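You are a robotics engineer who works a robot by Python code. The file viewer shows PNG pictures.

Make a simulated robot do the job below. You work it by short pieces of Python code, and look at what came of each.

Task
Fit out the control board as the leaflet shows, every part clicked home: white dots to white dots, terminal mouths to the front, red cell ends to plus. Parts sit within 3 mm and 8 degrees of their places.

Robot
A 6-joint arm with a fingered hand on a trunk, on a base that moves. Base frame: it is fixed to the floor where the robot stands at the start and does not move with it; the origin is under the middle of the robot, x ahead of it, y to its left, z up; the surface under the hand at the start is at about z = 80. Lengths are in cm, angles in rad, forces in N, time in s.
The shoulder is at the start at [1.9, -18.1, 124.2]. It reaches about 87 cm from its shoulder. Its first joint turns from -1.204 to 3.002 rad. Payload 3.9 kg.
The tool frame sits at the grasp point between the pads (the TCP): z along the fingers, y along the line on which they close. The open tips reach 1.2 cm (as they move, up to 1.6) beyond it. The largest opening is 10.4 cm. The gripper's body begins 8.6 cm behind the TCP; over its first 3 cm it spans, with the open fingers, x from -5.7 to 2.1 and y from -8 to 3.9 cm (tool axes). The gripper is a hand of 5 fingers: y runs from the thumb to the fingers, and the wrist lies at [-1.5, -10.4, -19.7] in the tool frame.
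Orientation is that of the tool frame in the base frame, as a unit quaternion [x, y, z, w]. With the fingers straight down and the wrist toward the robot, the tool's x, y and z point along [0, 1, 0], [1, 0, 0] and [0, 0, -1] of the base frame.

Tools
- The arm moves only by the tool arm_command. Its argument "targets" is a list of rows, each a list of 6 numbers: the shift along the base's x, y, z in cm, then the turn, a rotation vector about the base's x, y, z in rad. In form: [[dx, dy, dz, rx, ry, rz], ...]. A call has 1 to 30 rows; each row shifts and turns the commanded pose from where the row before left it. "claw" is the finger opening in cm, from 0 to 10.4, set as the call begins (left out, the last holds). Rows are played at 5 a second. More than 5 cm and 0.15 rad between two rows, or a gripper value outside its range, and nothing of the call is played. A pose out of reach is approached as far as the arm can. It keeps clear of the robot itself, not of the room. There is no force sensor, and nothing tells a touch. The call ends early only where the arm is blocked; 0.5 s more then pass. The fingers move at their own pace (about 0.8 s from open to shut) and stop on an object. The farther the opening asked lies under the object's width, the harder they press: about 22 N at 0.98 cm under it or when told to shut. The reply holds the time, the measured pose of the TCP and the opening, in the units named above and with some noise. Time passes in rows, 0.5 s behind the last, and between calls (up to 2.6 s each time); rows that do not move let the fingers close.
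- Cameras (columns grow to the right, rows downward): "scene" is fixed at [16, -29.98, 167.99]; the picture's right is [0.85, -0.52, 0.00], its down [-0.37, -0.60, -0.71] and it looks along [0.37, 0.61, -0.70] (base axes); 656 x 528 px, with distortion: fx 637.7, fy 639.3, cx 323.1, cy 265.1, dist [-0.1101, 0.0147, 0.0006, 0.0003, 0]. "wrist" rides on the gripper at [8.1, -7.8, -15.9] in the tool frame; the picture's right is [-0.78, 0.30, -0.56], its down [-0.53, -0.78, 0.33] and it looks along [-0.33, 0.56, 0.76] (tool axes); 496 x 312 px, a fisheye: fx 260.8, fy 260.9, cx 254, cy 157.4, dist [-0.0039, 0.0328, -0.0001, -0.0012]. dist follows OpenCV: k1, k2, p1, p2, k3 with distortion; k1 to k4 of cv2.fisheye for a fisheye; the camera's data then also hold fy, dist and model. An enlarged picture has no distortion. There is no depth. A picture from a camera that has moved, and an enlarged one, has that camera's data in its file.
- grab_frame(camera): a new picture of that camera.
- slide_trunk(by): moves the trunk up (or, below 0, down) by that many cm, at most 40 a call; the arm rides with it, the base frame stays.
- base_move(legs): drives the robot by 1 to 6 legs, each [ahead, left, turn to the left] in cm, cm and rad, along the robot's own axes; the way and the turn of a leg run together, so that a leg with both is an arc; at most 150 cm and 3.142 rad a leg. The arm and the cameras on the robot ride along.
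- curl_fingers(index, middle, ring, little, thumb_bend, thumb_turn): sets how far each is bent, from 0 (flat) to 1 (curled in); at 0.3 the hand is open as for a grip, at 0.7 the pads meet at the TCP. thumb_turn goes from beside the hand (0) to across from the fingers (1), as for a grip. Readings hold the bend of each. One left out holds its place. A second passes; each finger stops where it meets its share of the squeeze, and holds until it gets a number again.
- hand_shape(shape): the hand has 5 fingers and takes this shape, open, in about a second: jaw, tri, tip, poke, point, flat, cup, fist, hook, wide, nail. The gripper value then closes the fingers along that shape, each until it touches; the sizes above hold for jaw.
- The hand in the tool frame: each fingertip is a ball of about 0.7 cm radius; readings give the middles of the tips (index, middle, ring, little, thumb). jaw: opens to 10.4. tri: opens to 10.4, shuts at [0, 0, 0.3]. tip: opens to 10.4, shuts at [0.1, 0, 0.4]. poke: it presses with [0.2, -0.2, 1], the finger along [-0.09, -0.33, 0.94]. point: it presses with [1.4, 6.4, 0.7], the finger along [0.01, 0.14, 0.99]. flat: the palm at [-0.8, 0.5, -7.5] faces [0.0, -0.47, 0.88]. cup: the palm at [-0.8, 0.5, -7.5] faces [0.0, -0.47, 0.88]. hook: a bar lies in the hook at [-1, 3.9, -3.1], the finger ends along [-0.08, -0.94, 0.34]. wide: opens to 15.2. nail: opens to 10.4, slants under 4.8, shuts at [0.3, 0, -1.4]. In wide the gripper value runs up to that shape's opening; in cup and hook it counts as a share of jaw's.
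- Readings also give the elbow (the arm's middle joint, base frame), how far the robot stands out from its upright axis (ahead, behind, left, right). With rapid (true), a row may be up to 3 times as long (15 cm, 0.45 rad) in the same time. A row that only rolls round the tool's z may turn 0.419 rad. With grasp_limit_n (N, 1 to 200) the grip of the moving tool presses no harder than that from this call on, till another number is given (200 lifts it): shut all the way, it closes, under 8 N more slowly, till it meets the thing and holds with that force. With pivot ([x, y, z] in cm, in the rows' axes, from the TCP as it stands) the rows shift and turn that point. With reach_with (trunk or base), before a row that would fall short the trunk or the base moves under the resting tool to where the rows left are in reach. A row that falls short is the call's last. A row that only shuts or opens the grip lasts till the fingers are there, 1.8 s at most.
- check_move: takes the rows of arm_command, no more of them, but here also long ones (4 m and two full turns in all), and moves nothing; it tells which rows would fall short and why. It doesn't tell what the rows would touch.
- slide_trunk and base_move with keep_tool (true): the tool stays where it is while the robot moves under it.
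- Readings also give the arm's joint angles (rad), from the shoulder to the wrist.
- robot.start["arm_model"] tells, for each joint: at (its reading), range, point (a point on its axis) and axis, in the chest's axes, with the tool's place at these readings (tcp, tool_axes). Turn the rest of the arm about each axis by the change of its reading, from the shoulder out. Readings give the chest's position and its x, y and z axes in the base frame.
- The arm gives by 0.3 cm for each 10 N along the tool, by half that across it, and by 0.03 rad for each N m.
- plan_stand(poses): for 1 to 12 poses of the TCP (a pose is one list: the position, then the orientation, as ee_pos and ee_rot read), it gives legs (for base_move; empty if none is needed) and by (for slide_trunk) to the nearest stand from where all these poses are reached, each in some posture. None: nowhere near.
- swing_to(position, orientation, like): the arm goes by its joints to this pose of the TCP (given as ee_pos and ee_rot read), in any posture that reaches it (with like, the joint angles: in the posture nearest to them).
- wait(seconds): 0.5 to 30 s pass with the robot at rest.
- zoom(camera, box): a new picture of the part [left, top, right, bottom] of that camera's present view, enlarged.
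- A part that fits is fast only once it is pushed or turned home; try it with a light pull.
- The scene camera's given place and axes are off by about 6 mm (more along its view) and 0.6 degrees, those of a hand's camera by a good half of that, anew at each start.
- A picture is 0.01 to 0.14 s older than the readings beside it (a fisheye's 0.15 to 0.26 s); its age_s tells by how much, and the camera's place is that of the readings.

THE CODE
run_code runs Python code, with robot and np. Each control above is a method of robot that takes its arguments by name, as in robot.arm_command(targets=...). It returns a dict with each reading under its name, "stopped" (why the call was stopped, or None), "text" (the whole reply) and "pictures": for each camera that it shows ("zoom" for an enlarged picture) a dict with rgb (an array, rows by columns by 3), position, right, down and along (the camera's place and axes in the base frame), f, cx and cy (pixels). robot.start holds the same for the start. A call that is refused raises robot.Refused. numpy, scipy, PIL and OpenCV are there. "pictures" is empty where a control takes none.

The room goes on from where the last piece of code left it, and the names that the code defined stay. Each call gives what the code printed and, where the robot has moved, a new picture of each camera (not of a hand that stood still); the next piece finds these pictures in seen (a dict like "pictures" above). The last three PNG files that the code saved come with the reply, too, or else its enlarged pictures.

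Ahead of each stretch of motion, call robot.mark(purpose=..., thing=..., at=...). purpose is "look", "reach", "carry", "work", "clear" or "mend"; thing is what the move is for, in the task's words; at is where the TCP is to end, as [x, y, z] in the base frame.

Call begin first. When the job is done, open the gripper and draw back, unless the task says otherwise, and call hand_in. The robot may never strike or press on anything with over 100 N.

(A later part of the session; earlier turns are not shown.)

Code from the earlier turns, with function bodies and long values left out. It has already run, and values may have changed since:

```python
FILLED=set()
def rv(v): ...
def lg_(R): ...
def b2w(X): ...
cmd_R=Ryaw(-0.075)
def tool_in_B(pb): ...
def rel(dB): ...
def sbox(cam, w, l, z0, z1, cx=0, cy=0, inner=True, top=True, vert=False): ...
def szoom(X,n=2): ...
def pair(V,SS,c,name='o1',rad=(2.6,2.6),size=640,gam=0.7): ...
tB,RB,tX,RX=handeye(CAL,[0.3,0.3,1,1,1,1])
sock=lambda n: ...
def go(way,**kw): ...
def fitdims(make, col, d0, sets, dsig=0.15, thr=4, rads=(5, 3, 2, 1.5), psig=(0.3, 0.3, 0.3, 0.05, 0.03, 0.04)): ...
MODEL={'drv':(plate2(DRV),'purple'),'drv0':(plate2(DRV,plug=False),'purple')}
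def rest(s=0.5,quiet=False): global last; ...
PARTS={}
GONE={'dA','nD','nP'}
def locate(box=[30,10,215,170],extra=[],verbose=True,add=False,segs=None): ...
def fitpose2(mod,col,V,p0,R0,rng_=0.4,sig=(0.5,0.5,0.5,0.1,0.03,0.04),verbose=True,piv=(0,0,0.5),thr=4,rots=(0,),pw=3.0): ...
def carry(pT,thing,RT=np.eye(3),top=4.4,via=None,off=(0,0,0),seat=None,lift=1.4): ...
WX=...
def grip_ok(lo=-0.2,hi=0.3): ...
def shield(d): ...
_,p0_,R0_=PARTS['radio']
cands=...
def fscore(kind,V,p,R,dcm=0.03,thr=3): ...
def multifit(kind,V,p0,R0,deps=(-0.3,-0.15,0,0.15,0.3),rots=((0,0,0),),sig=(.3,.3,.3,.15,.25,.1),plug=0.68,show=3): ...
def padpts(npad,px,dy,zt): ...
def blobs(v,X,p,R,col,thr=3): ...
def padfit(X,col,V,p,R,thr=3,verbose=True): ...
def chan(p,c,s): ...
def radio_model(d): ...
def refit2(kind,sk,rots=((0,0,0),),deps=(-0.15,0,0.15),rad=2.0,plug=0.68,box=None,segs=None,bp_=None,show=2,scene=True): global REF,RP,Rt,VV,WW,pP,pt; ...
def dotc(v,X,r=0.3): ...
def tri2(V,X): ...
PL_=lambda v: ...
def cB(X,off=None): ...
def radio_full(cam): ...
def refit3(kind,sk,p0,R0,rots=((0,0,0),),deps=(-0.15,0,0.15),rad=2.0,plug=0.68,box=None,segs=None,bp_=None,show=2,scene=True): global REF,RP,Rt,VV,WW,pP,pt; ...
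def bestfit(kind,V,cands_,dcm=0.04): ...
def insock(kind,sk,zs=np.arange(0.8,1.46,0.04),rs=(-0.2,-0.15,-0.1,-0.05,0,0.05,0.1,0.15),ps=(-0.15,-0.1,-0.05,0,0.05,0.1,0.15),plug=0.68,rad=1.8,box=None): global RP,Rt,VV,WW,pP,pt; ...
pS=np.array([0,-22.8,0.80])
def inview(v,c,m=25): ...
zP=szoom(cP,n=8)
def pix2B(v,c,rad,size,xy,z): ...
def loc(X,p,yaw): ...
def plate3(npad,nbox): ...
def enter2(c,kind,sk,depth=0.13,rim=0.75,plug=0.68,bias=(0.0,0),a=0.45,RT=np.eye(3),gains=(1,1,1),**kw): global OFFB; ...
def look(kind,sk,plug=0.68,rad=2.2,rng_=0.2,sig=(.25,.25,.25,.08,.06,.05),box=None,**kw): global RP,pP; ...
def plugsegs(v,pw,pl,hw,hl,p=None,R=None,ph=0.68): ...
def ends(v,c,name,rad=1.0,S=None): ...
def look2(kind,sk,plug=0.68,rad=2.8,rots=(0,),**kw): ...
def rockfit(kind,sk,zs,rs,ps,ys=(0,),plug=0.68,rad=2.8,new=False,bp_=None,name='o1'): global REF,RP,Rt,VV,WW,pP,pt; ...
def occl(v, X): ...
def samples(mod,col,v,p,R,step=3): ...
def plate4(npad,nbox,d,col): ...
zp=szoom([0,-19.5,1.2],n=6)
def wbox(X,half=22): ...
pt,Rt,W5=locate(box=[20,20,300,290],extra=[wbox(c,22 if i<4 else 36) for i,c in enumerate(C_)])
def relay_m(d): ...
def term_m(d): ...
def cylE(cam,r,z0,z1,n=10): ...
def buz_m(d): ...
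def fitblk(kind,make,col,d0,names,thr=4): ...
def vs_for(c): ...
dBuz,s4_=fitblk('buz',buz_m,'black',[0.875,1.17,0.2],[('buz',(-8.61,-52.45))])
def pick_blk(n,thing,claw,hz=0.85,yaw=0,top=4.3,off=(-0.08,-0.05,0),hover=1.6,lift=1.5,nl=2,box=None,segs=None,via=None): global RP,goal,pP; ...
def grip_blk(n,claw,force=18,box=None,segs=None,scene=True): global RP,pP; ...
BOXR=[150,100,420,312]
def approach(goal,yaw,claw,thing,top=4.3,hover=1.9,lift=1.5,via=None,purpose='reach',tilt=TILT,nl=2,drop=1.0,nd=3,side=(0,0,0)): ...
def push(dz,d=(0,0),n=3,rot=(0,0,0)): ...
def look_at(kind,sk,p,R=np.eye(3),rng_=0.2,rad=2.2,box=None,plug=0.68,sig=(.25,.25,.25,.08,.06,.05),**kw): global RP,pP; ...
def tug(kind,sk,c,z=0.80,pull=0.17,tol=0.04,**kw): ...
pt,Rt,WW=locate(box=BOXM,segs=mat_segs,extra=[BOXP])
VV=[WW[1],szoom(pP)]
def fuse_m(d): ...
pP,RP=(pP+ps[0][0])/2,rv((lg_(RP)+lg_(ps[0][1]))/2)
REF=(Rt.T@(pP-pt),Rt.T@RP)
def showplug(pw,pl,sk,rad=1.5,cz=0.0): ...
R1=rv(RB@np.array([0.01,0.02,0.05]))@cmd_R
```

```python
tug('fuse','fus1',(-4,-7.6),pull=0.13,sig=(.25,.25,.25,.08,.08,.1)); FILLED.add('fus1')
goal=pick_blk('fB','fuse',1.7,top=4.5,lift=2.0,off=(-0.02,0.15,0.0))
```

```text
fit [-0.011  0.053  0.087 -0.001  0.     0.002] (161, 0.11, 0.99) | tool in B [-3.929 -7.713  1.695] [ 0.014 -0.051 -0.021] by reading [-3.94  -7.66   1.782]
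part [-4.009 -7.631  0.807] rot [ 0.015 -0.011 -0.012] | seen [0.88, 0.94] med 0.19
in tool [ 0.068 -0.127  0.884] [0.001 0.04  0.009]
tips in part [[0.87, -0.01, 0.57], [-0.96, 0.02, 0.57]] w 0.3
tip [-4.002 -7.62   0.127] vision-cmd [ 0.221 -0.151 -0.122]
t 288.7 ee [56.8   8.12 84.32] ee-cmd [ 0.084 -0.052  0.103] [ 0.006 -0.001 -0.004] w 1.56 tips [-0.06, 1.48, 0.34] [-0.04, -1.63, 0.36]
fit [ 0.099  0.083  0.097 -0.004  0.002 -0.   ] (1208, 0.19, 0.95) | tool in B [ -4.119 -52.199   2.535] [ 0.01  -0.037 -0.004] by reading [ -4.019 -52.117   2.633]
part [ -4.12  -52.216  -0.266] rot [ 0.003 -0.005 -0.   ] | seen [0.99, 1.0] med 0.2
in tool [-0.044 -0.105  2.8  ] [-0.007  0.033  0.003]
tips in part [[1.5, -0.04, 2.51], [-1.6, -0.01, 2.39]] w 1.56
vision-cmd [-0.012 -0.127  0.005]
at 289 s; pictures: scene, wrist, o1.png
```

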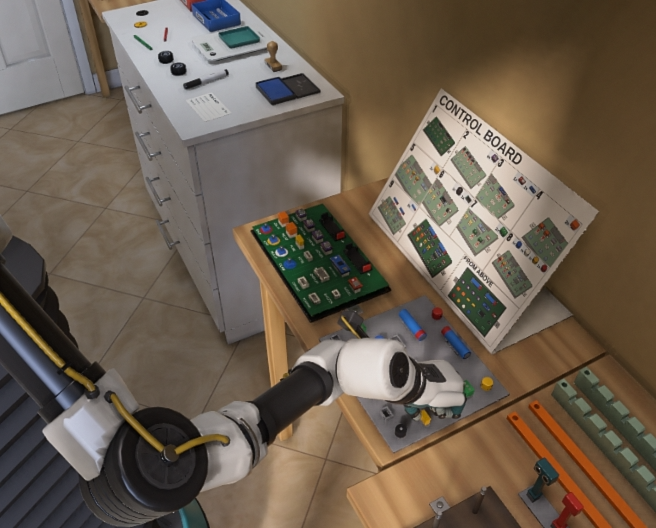

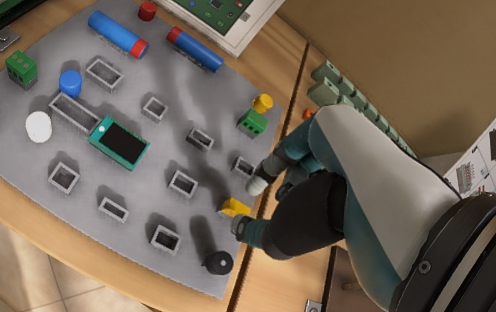

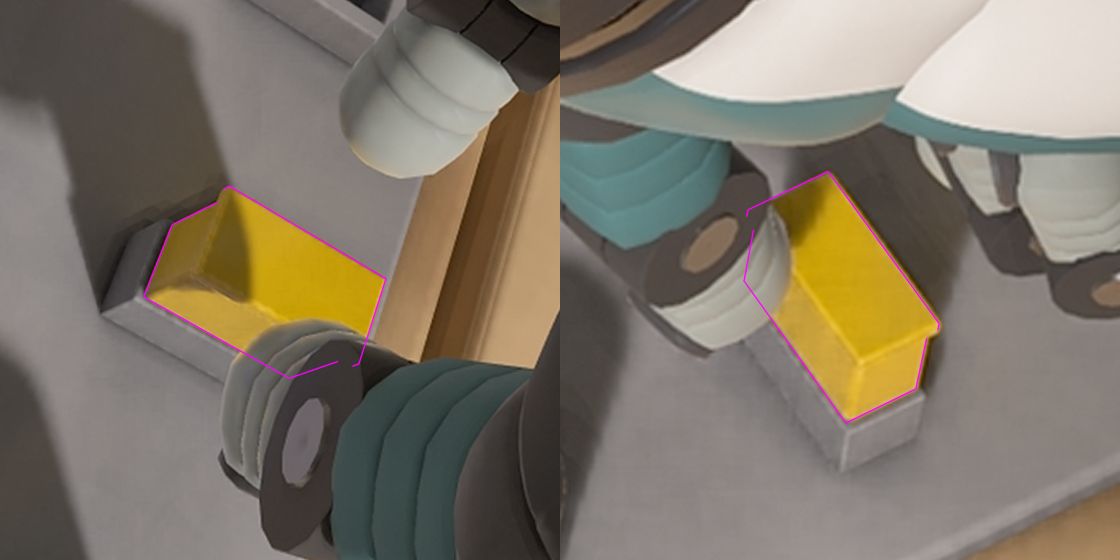

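```python
goal=goal+[0.05,-0.06,-0.02]
grip_blk('fB',1.7,force=6); grip_ok(0.45,1.0); assert np.linalg.norm(lg_(RP))<0.12
GONE.add('fB'); OFFB=np.array([0.18,-0.17,-0.08])
REF=(REF[0],Rt.T@rv(lg_(RP)*[1,1,0]+[0,0,0.03]))
carry([-4,-11.4,1.8],'fuse',off=-OFFB,top=4.5)
look('fuse','fus2',box=[100,100,400,312],sig=(.25,.25,.25,.08,.08,.1))
```

```text
t 291.8 ee [56.86  8.01 82.48] ee-cmd [ 0.072 -0.08  -0.105] [ 0.006 -0.001 -0.004] w 0.64 tips [0.1, 0.89, 0.33] [0.02, -1.01, 0.25]
fit [ 0.136  0.12   0.001 -0.004  0.001 -0.   ] (1251, 0.19, 0.95) | tool in B [ -4.086 -52.343   0.792] [ 0.009 -0.037 -0.004] by reading [ -3.951 -52.223   0.793]
part [ -4.088 -52.213  -0.165] rot [0.002 0.004 0.032] | seen [0.87, 0.38] med 0.19
in tool [ 0.121 -0.037  0.958] [-0.007  0.041  0.036]
tips in part [[0.9, -0.06, 0.66], [-1.0, -0.07, 0.67]] w 0.64
tool [ -4.086 -52.343   0.792]
t 297.0 ee [59.76 48.59 84.64] ee-cmd [-0.002 -0.182  0.105] [0.005 0.005 0.   ] w 0.64 tips [0.1, 0.89, 0.33] [0.02, -1.01, 0.25]
fit [-0.21  -0.011  0.159 -0.    -0.    -0.001] (141, 0.09, 0.98) | tool in B [ -3.963 -11.528   2.784] [ 0.011 -0.035 -0.033] by reading [ -4.173 -11.539   2.943]
part [ -3.97  -11.4     1.839] rot [0.007 0.001 0.005] | seen [0.86, 0.84] med 0.2
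in tool [ 0.117 -0.044  0.945] [-0.005  0.037  0.038]
tips in part [[0.91, -0.06, 0.65], [-0.99, -0.06, 0.66]] w 0.64
tip [ -3.971 -11.395   1.159] vision-cmd [ 0.223 -0.171 -0.054]
at 297 s; pictures: scene, wrist, o1.png
```

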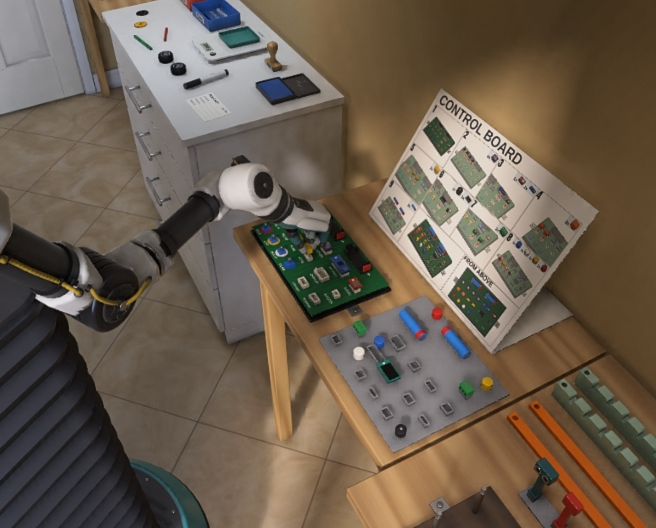

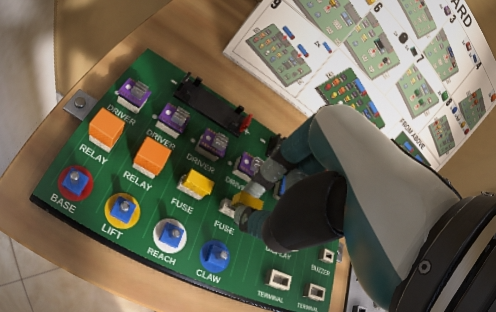

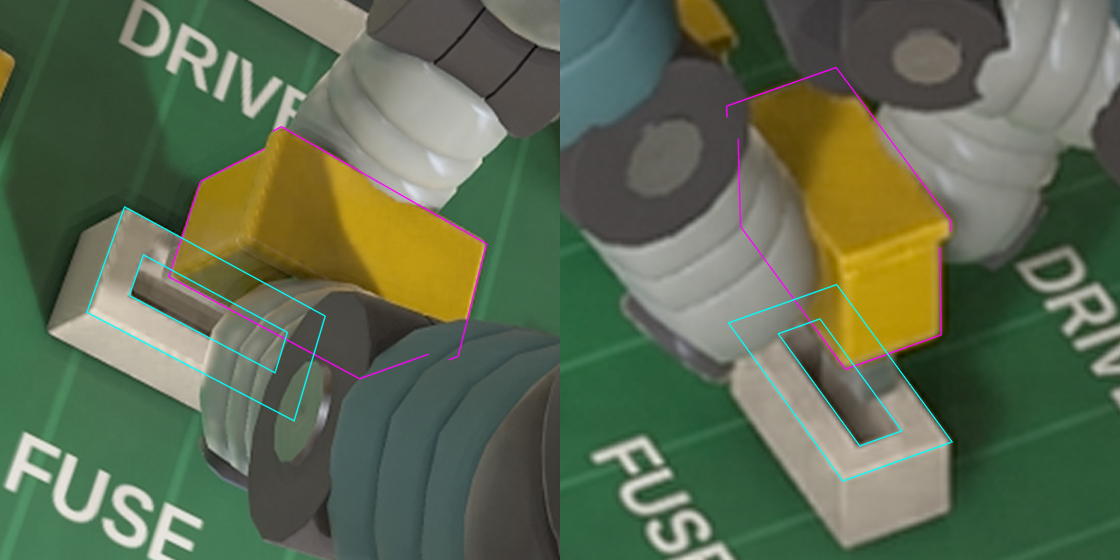

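```python
BOXF=[100,100,400,312]
robot.mark(purpose='work',thing='fuse',at=b2w([-4,-11.5,1.6]).round(1).tolist())
enter2((-4,-11.4),'fuse','fus2',depth=0.25,box=BOXF,a=0.6,bias=(0,-0.015),sig=(.25,.25,.25,.08,.08,.1))
```

```text
fit [-0.207  0.082  0.131 -0.     0.     0.   ] (133, 0.08, 0.98) | tool in B [ -3.95  -11.57    2.282] [ 0.002 -0.04  -0.039] by reading [ -4.157 -11.488   2.413]
part [ -3.982 -11.412   1.385] rot [0.049 0.017 0.003] | seen [0.89, 0.84] med 0.17
in tool [ 0.155 -0.074  0.895] [0.047 0.057 0.041]
tips in part [[0.93, -0.07, 0.62], [-0.98, -0.07, 0.59]] w 0.65
tip [ -3.993 -11.378   0.706] vision-cmd [ 0.251 -0.203  0.092]
at 298 s; pictures: scene, wrist, o1.png
```

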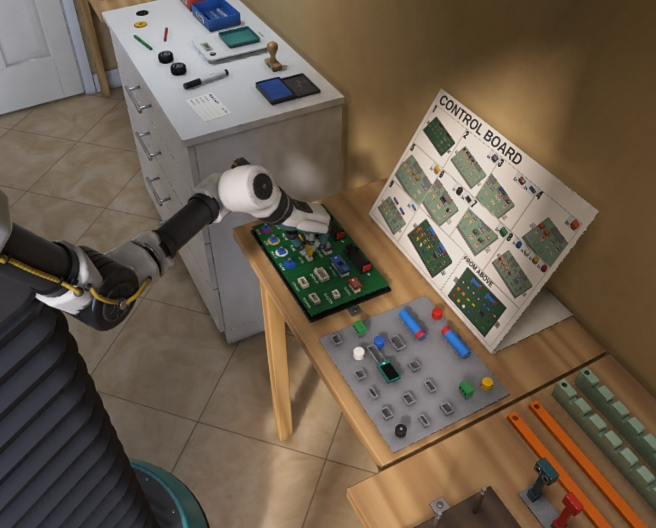

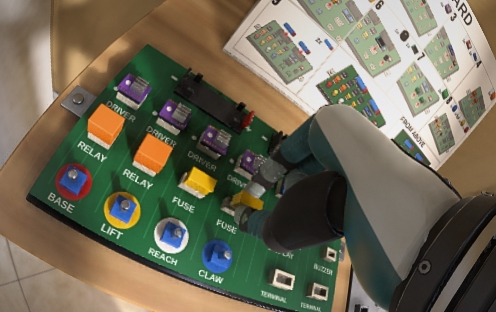

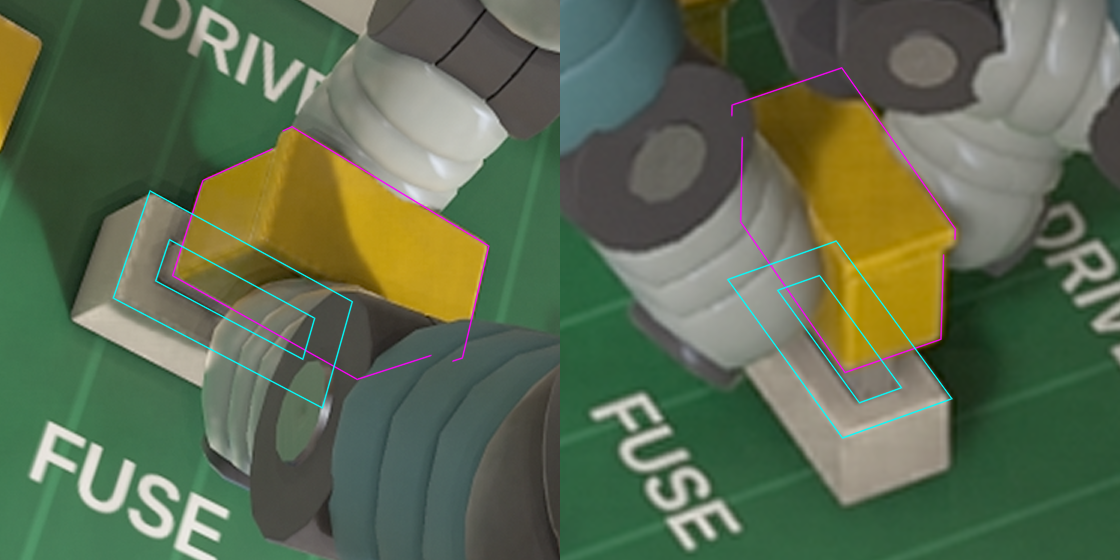

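```python
go([(rel([-0.02,0.03,0]),cmd_R)]+[(rel([-0.04,0.045,-dz]),cmd_R) for dz in(0.2,0.5,0.8,1.02)],quiet=True,claw=0,grasp_limit_n=9); rest(quiet=True)
look_at('fuse','fus2',[-4,-11.4,0.95],rng_=0.2,box=BOXF,sig=(.25,.25,.25,.08,.08,.1))
```

```text
fit [-0.234 -0.011  0.112 -0.    -0.    -0.001] (136, 0.08, 0.98) | tool in B [ -3.924 -11.467   1.831] [ 0.004 -0.045 -0.042] by reading [ -4.158 -11.478   1.943]
part [ -3.944 -11.386   1.111] rot [0.006 0.043 0.016] | seen [0.97, 0.74] med 0.19
in tool [ 0.076 -0.056  0.719] [0.001 0.088 0.058]
tips in part [[0.91, -0.03, 0.47], [-0.85, -0.13, 0.35]] w 0.58
tip [ -3.973 -11.382   0.431] vision-cmd [ 0.317 -0.145  0.661]
at 300 s; pictures: scene, wrist, o1.png
```

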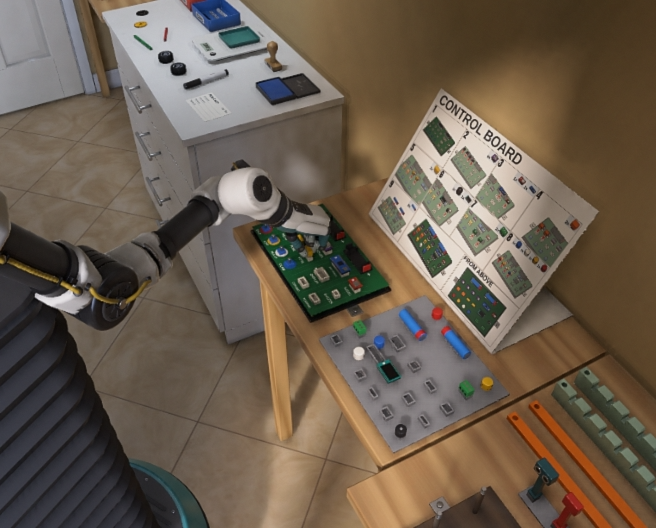

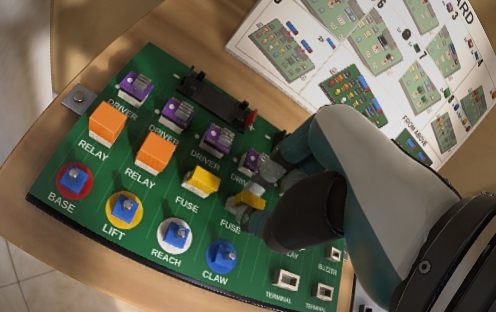

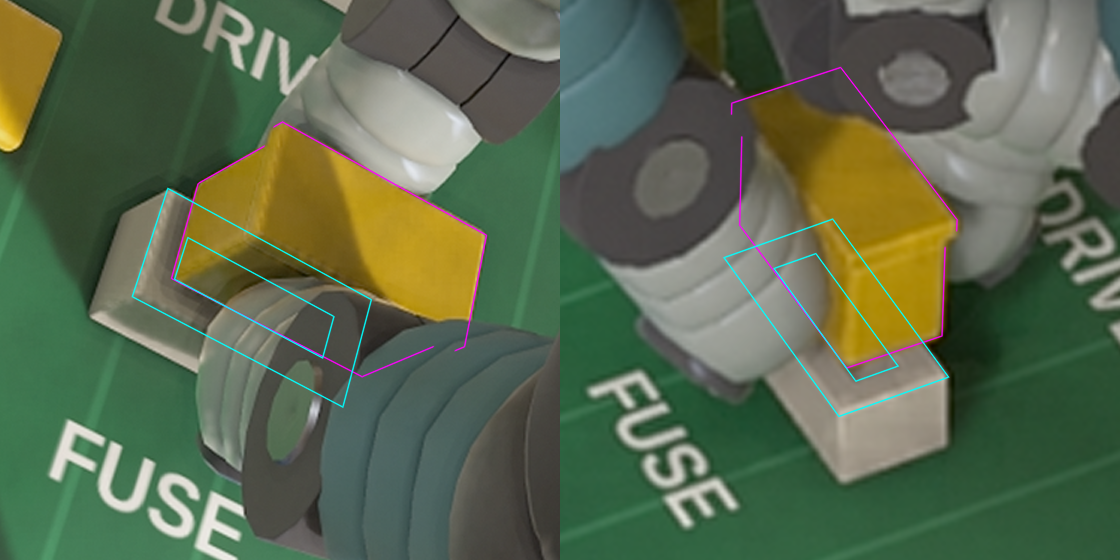

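```python
go([(rel(d),cmd_R) for d in([-0.05,-0.01,-0.02],[-0.09,-0.02,-0.09],[-0.09,-0.02,-0.17])],quiet=True); rest(quiet=True)
look_at('fuse','fus2',[-4,-11.4,0.9],rng_=0.2,box=BOXF,sig=(.25,.25,.25,.08,.08,.1))
```

```text
fit [-0.014 -0.037  0.038  0.    -0.    -0.001] (132, 0.09, 0.98) | tool in B [ -3.999 -11.5     1.565] [ 0.004 -0.045 -0.041] by reading [ -4.013 -11.537   1.603]
part [ -3.973 -11.388   0.829] rot [0.008 0.014 0.02 ] | seen [0.97, 0.78] med 0.18
in tool [ 0.11  -0.012  0.737] [0.004 0.06  0.061]
tips in part [[0.87, -0.06, 0.46], [-0.97, -0.07, 0.5]] w 0.58
tip [ -3.983 -11.383   0.149] vision-cmd [ 0.332 -0.158  0.565]
at 302 s; pictures: scene, wrist, o1.png
```

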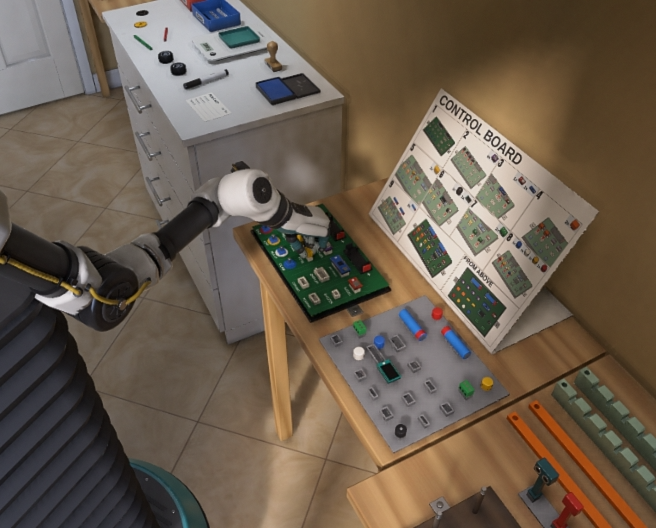

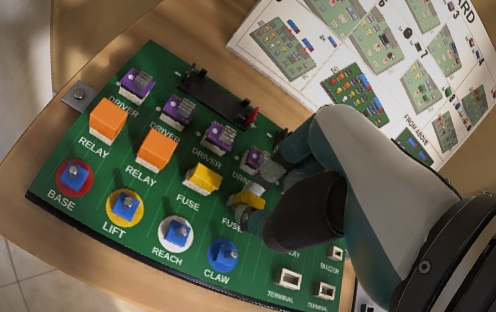

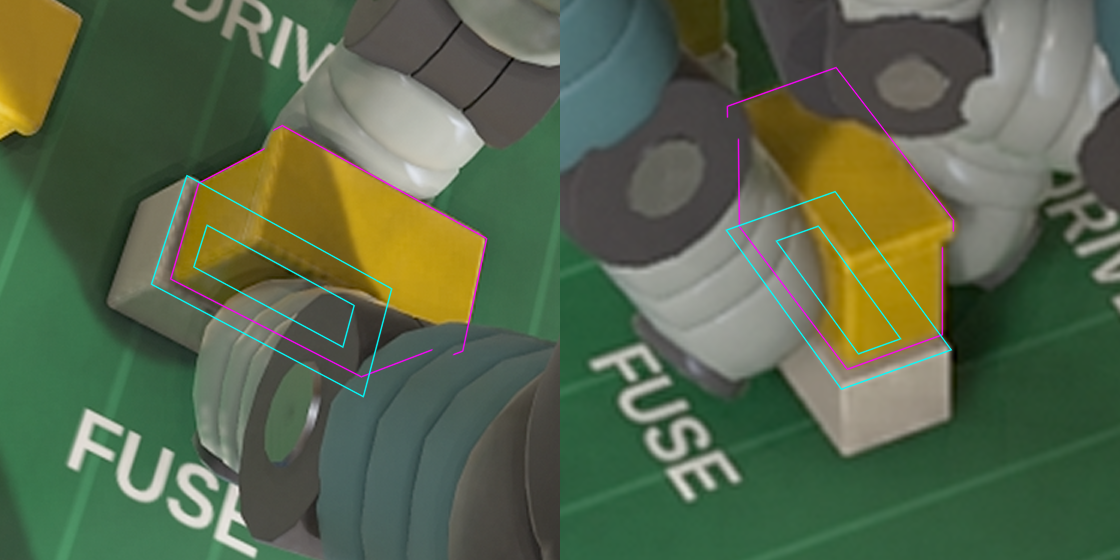

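```python
OFFB=np.array([0.23,-0.17,-0.06])
tug('fuse','fus2',(-4,-11.4),pull=0.22,box=BOXF,sig=(.25,.25,.25,.08,.08,.1))
```

```text
fit [-0.273 -0.04   0.075 -0.     0.    -0.   ] (129, 0.09, 0.98) | tool in B [ -4.058 -11.531   1.678] [ 0.    -0.039 -0.04 ] by reading [ -4.331 -11.572   1.753]
part [ -3.994 -11.397   0.819] rot [ 0.01  -0.003  0.012] | seen [0.98, 0.85] med 0.2
in tool [0.136 0.025 0.861] [0.011 0.036 0.052]
tips in part [[0.98, -0.01, 0.51], [-0.86, -0.06, 0.57]] w 0.51
tip [ -3.992 -11.39    0.139] vision-cmd [ 0.273 -0.189 -0.207]
at 303 s; pictures: scene, wrist, o1.png
```

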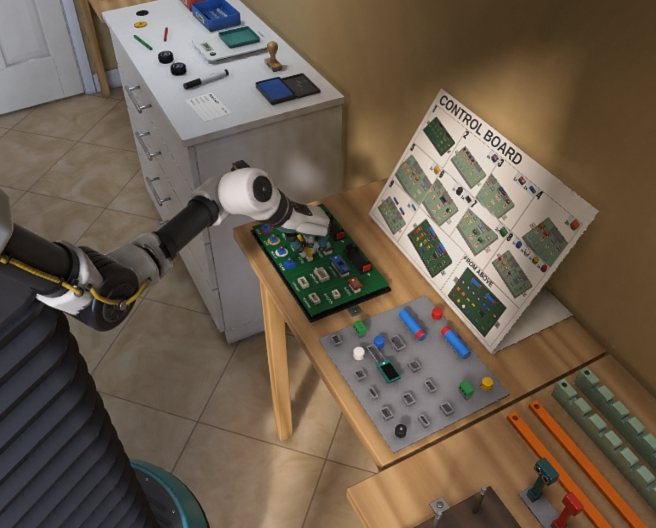

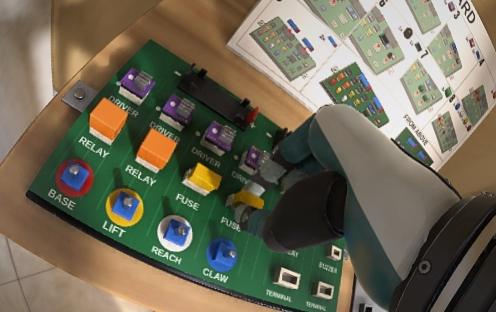

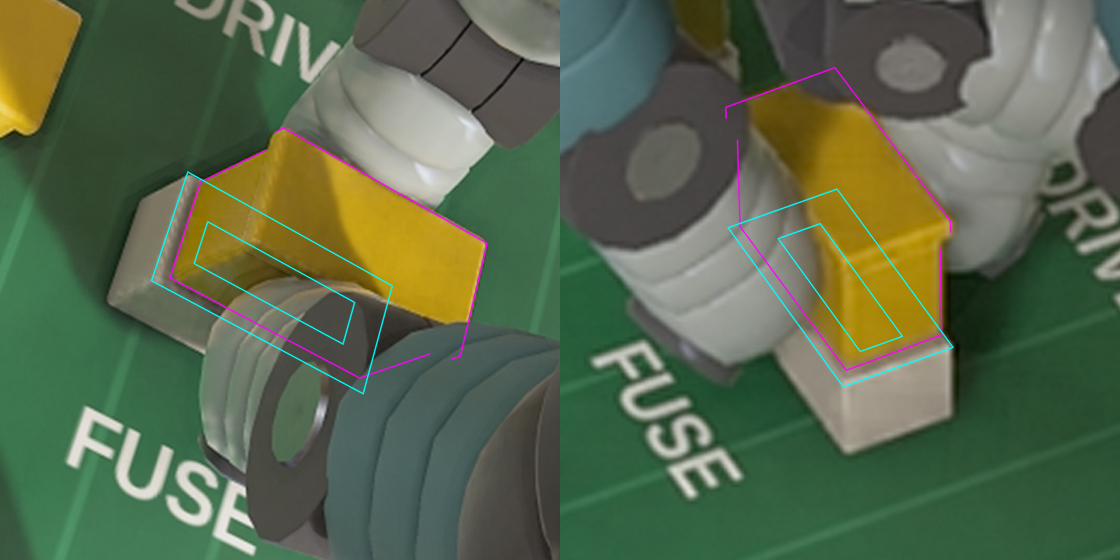

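```python
FILLED.add('fus2')
goal=pick_blk('buz','buzzer',2.5,hz=0.72,top=4.4,lift=1.9,off=(0.0,0.13,0.0))
```

```text
t 309.0 ee [52.26  8.03 84.08] ee-cmd [ 0.046 -0.21  -0.008] [ 0.003 -0.    -0.001] w 2.6 tips [-0.01, 2.02, 0.39] [0.04, -1.99, 0.38]
fit [ 0.091  0.001 -0.056 -0.003  0.002  0.001] (1201, 0.19, 0.93) | tool in B [ -8.63  -52.557   2.448] [ 0.005 -0.037 -0.002] by reading [ -8.539 -52.555   2.392]
part [ -8.647 -52.431  -0.269] rot [0.006 0.007 0.   ] | seen [0.83, 0.65] med 0.57
in tool [ 0.112 -0.119  2.715] [0.001 0.044 0.002]
tips in part [[2.03, -0.12, 2.42], [-1.97, -0.07, 2.25]] w 2.6
vision-cmd [-0.028 -0.207  0.048]
at 309 s; pictures: scene, wrist, o1.png
```

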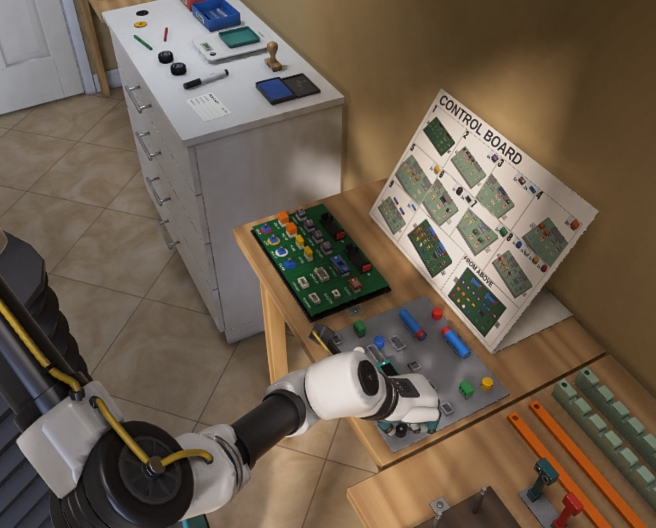

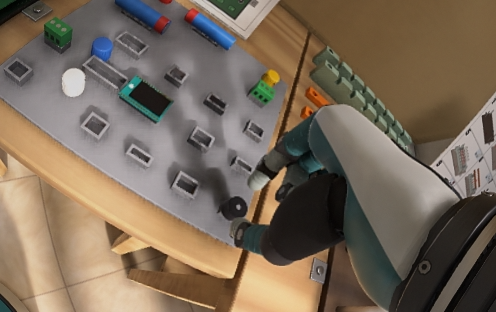

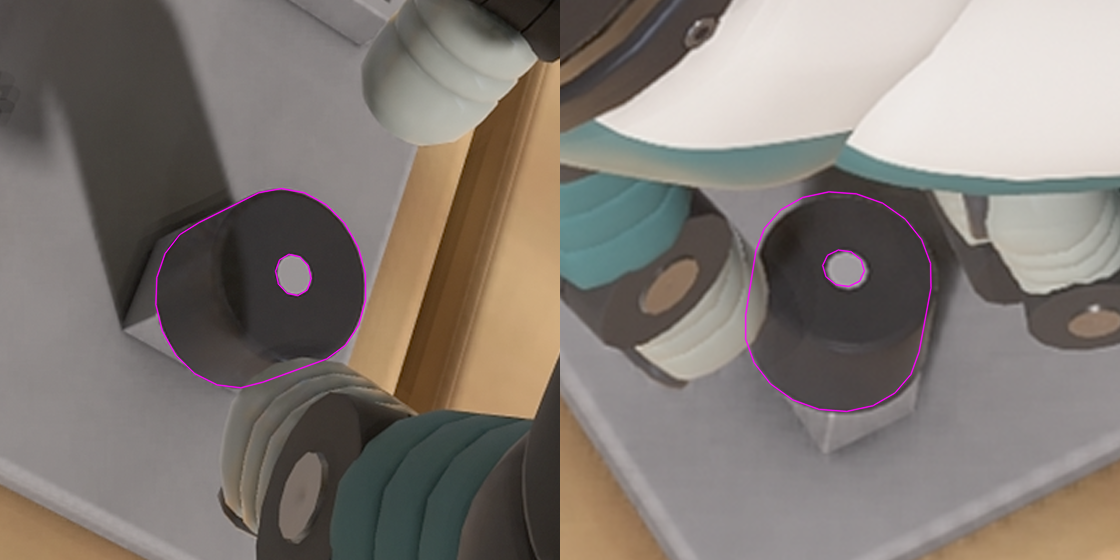

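```python
USEOCC=False
d2,ps=fitdims(buz_m,'black',dBuz,[([VV[0]]+s4_[0][0],pP,np.eye(3))],dsig=0.08,thr=4,rads=(3,2,2,1.5),psig=(0.1,0.1,0.01,0.003,0.003,0.01))
USEOCC=True
MODEL['buz']=(buz_m(d2),'black'); pP,RP=ps[0]
goal=pP+[0.05,-0.07,0.72+0.34]
grip_blk('buz',2.5,force=7)
```

```text
dims [0.884 1.198 0.21 ]
  pose [ -8.619 -52.452  -0.311] [ 0.001  0.002 -0.   ]
t 312.2 ee [52.25  8.15 82.51] ee-cmd [-0.026 -0.121  0.121] [ 0.003 -0.    -0.001] w 1.43 tips [0.17, 1.31, 0.38] [0.02, -1.55, 0.18]
fit [ 0.048  0.057  0.11  -0.003  0.001  0.001] (1206, 0.2, 0.94) | tool in B [ -8.606 -52.493   0.712] [ 0.005 -0.037 -0.002] by reading [ -8.558 -52.437   0.822]
part [ -8.689 -52.408  -0.293] rot [ 0.033  0.002 -0.003] | seen [0.86, 0.37] med 0.27
in tool [ 0.08  -0.121  1.002] [ 0.028  0.038 -0.002]
tips in part [[1.41, 0.11, 0.67], [-1.46, -0.04, 0.77]] w 1.43
tool [ -8.606 -52.493   0.712]
at 312 s; pictures: scene, wrist, o1.png
```

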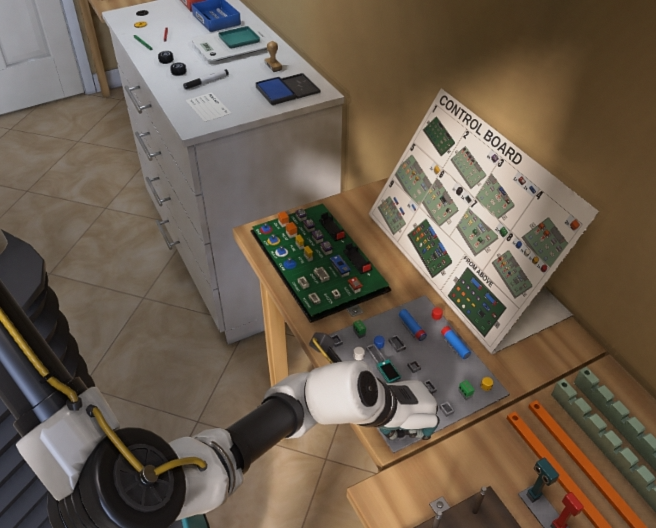

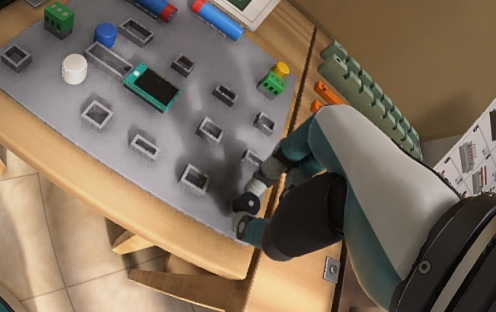

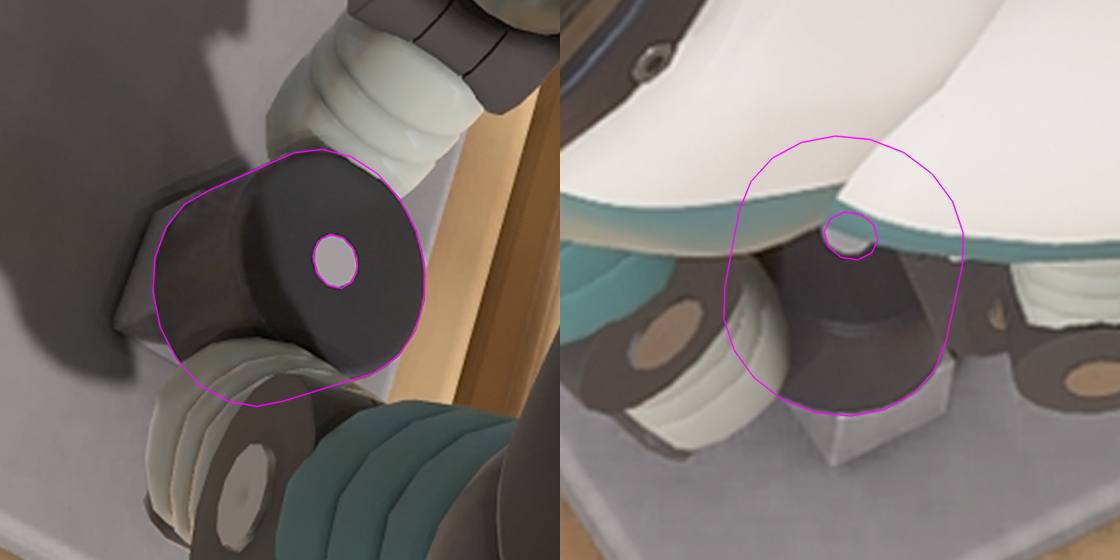

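```python
GONE.add('buz'); OFFB=np.array([0.17,-0.17,-0.04])
REF=(REF[0],Rt.T@rv(lg_(RP)*[0.5,0.5,0]+[0,0,0.02]))
carry([-4,-22.8,1.75],'buzzer',off=-OFFB,top=4.2)
BOXG=[60,60,345,312]
look('buz','buz',box=BOXG,plug=0.63,sig=(.25,.25,.25,.06,.06,.001))
# radio seen from the hand as well
pt,Rt,W6=locate(box=BOXG,extra=[[215,135,285,205]],verbose=False)
zr=szoom([0,-22.8,1.2],n=4); a,b,SS=fitpose2(*MODEL['radioN'],[W6[1],zr],pS,np.eye(3),rng_=0.1,sig=(.1,.1,.1,.02,.02,.03),thr=4)
pair([W6[1],zr],[[SS[0]],[SS[1]]],pS+[0,0,0.5],rad=(2.2,2.2),size=500,name='o2')
```

```text
t 316.2 ee [59.17 37.37 84.59] ee-cmd [ 0.182 -0.085  0.099] [0.003 0.001 0.001] w 1.43 tips [0.17, 1.31, 0.38] [0.02, -1.55, 0.18]
fit [-0.087  0.038  0.159  0.    -0.     0.   ] (279, 0.09, 0.98) | tool in B [ -3.814 -22.809   2.737] [-0.009 -0.036 -0.021] by reading [ -3.901 -22.771   2.896]
part [ -3.952 -22.765   1.766] rot [0.011 0.028 0.001] | seen [0.82, 0.66] med 0.43
in tool [ 0.049 -0.173  0.966] [0.02  0.063 0.021]
tips in part [[1.45, 0.1, 0.68], [-1.42, 0.02, 0.7]] w 1.43
tip [ -3.969 -22.758   1.136] vision-cmd [ 0.274 -0.109 -0.059]
part [  0.029 -22.82    0.791] rot [0.011 0.001 0.005] | seen [0.65, 0.38] med 0.49
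at 316 s; pictures: scene, wrist, o1.png, o2.png
```

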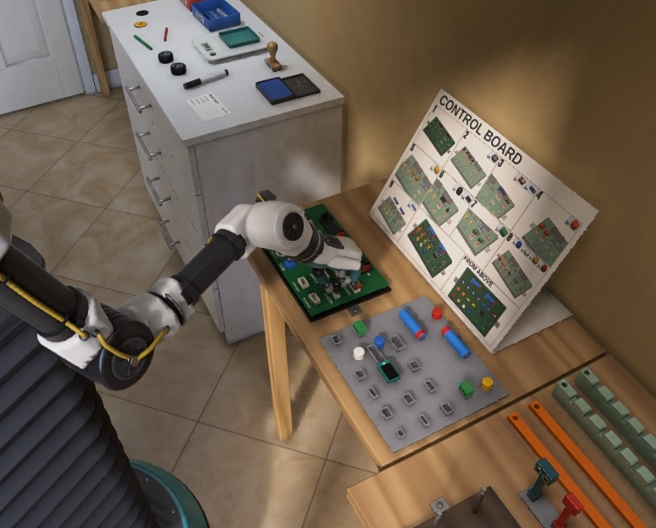

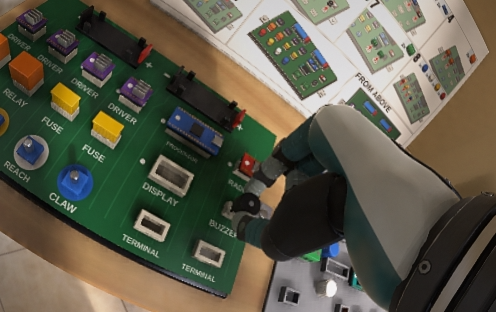

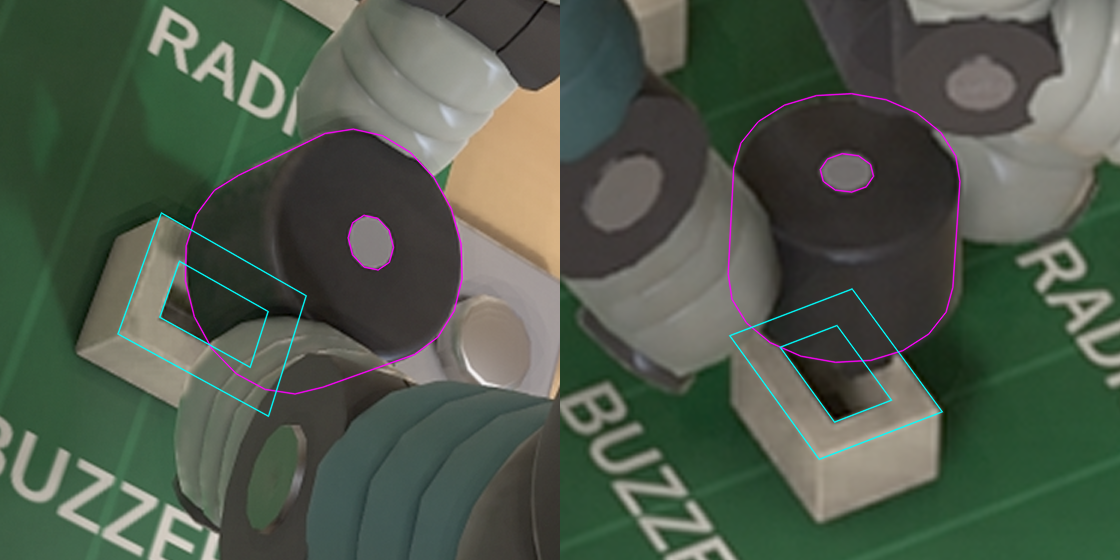

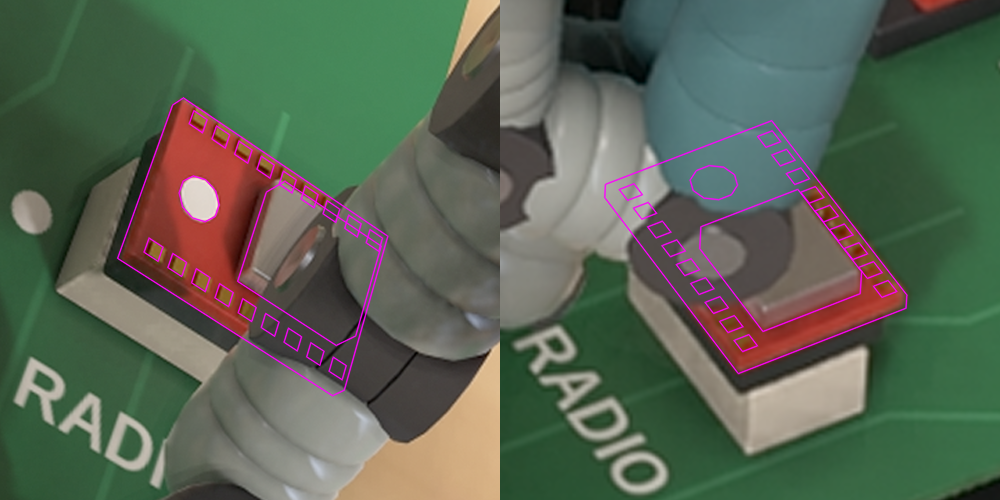

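```python
USEOCC=False
print('radio dot',tri2([W6[1],zp],np.array([0,-22.04,1.5])))
print('proc dot',tri2([W5[5],zp],np.array([0,-15.28,1.49])))
print('proc dot on mat',tri2([WX[2],zP],PARTS['proc'][1]+PARTS['proc'][2]@[0,1.82,0.69]), PARTS['proc'][1])
print('radio dot in nest',tri2(cands,p0_+R0_@[0,0.745,0.69]))
a,b,SS=fitpose2(*MODEL['radioN'],[W6[1],zp],pS+[0,0,0.04],np.eye(3),rng_=0,sig=(.1,.1,.1,.02,.02,.03),thr=4)
USEOCC=True
HS=lambda v,z:np.array(sbox(v['position']-[0,-22.8,z],1.45,2.15,0,0.49,top=False,vert=True))+[0,-22.8,z]
pair([W6[1],zp],[[HS(v,0.8),sock('radio')(v)] for v in(W6[1],zp)],pS+[0,0,0.2],rad=(1.7,1.7),size=700,gam=0.55)
pair([W6[1],zp],[[],[]],pS+[0,0,0.2],rad=(1.7,1.7),size=700,gam=0.55,name='o2')
```

```text
at z [  0.013 -22.08    1.5  ]
  at z [  0.005 -22.024   1.5  ]
radio dot [ -0.018 -22.061   1.544]
  at z [ -0.034 -15.289   1.49 ]
  at z [ -0.039 -15.292   1.49 ]
proc dot [ -0.035 -15.289   1.488]
  at z [  4.534 -42.293   0.36 ]
  at z [  4.515 -42.321   0.36 ]
proc dot on mat [  4.539 -42.3     0.34 ] [  4.89  -44.073  -0.336]
  at z [  0.374 -48.044   0.436]
  at z [  0.377 -48.043   0.436]
  at z [  0.362 -48.011   0.436]
radio dot in nest [  0.384 -48.032   0.412]
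part [ -0.023 -22.787   0.861] rot [0.017 0.003 0.009] | seen [0.42, 0.78] med 0.47
at 316 s; pictures: o1.png, o2.png
```

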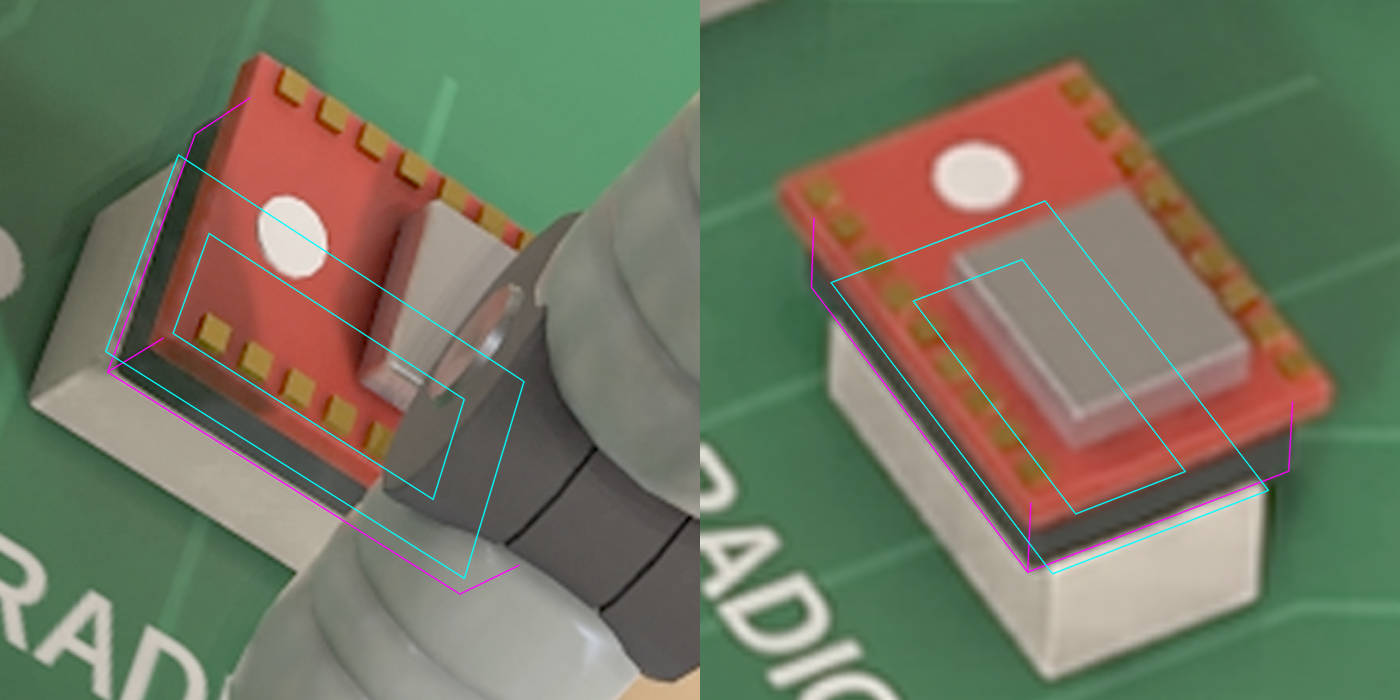

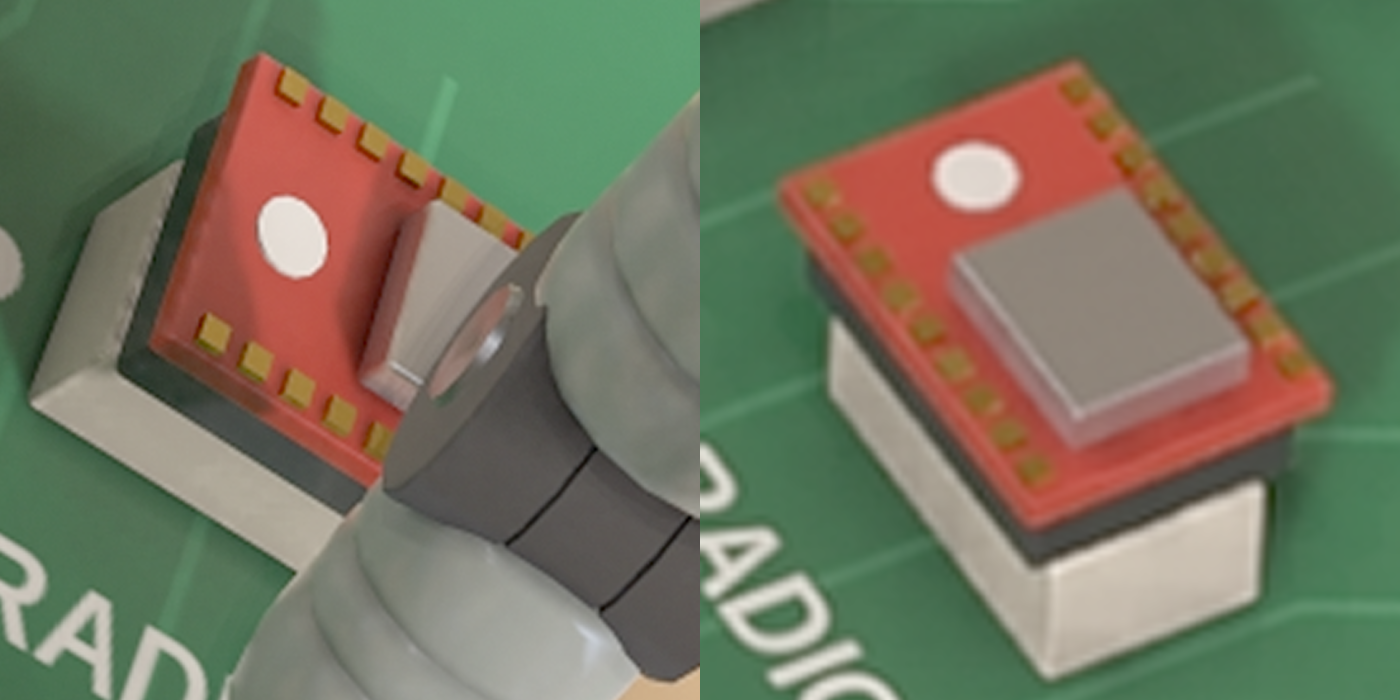

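```python
robot.mark(purpose='work',thing='buzzer',at=b2w([-4,-22.8,1.7]).round(1).tolist())
pt,Rt=tool_in_B(W6[0])
OFFB=np.array([0.22,-0.14,-0.05])
enter2((-4,-22.8),'buz','buz',depth=0.25,plug=0.63,box=BOXG,a=0.6,gains=(0.7,0.7,0),sig=(.25,.25,.25,.06,.06,.001))
```

```text
fit [-0.014  0.001  0.067  0.    -0.001 -0.001] (281, 0.09, 0.99) | tool in B [ -3.89  -22.853   2.258] [-0.017 -0.053 -0.021] by reading [ -3.904 -22.852   2.326]
part [ -4.029 -22.814   1.309] rot [0.015 0.017 0.   ] | seen [0.91, 0.77] med 0.4
in tool [ 0.051 -0.19   0.94 ] [0.032 0.07  0.021]
tips in part [[1.37, -0.01, 0.6], [-1.52, 0.06, 0.68]] w 1.44
tip [ -4.04  -22.805   0.679] vision-cmd [ 0.238 -0.136  0.098]
at 318 s; pictures: scene, wrist, o1.png
```

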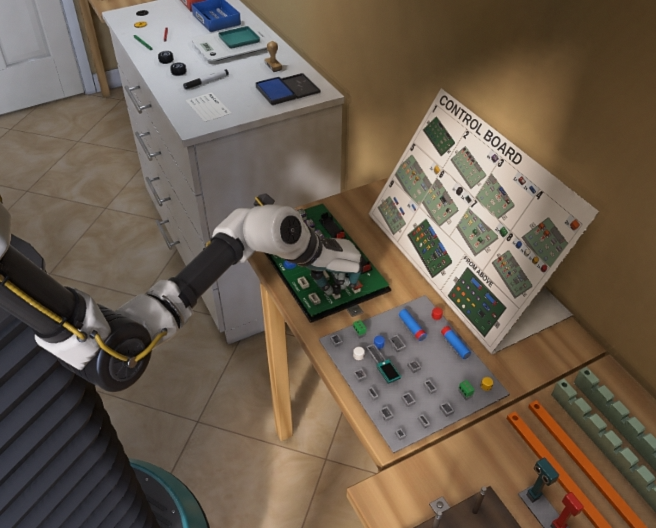

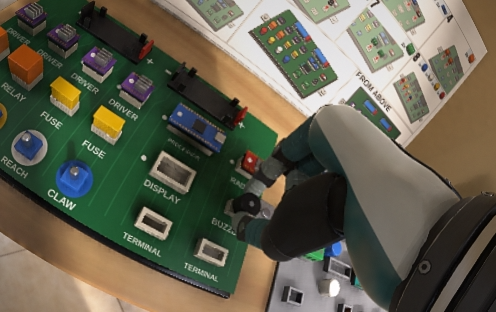

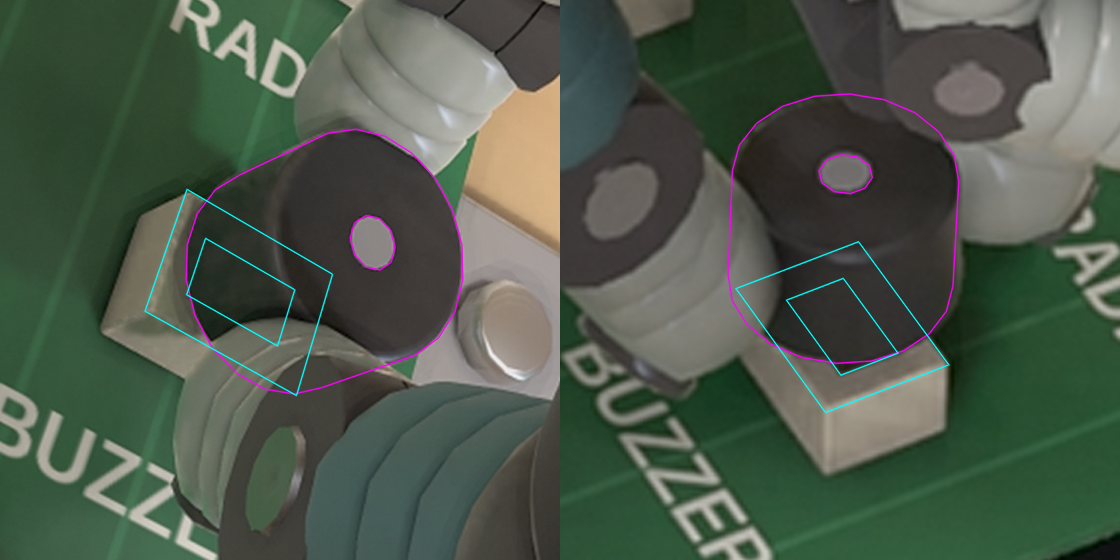

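```python
go([(rel([0.0,0.02,0]),cmd_R)]+[(rel([0.0,0.025,-dz]),cmd_R) for dz in(0.2,0.5,0.75,0.95)],quiet=True,claw=0,grasp_limit_n=10); rest(quiet=True)
look_at('buz','buz',[-4,-22.8,0.9],rng_=0.2,box=BOXG,plug=0.63,sig=(.25,.25,.25,.06,.06,.001))
```

```text
fit [-0.114 -0.034  0.085  0.    -0.    -0.001] (285, 0.09, 0.99) | tool in B [ -3.863 -22.794   1.64 ] [-0.016 -0.054 -0.022] by reading [ -3.976 -22.828   1.726]
part [ -4.037 -22.779   0.77 ] rot [ 0.029  0.035 -0.   ] | seen [0.89, 0.79] med 0.55
in tool [ 0.024 -0.221  0.86 ] [0.044 0.089 0.021]
tips in part [[1.4, 0.02, 0.55], [-1.38, 0.03, 0.5]] w 1.33
tip [ -4.058 -22.761   0.14 ] vision-cmd [ 0.266 -0.102  0.43 ]
at 319 s; pictures: scene, wrist, o1.png
```

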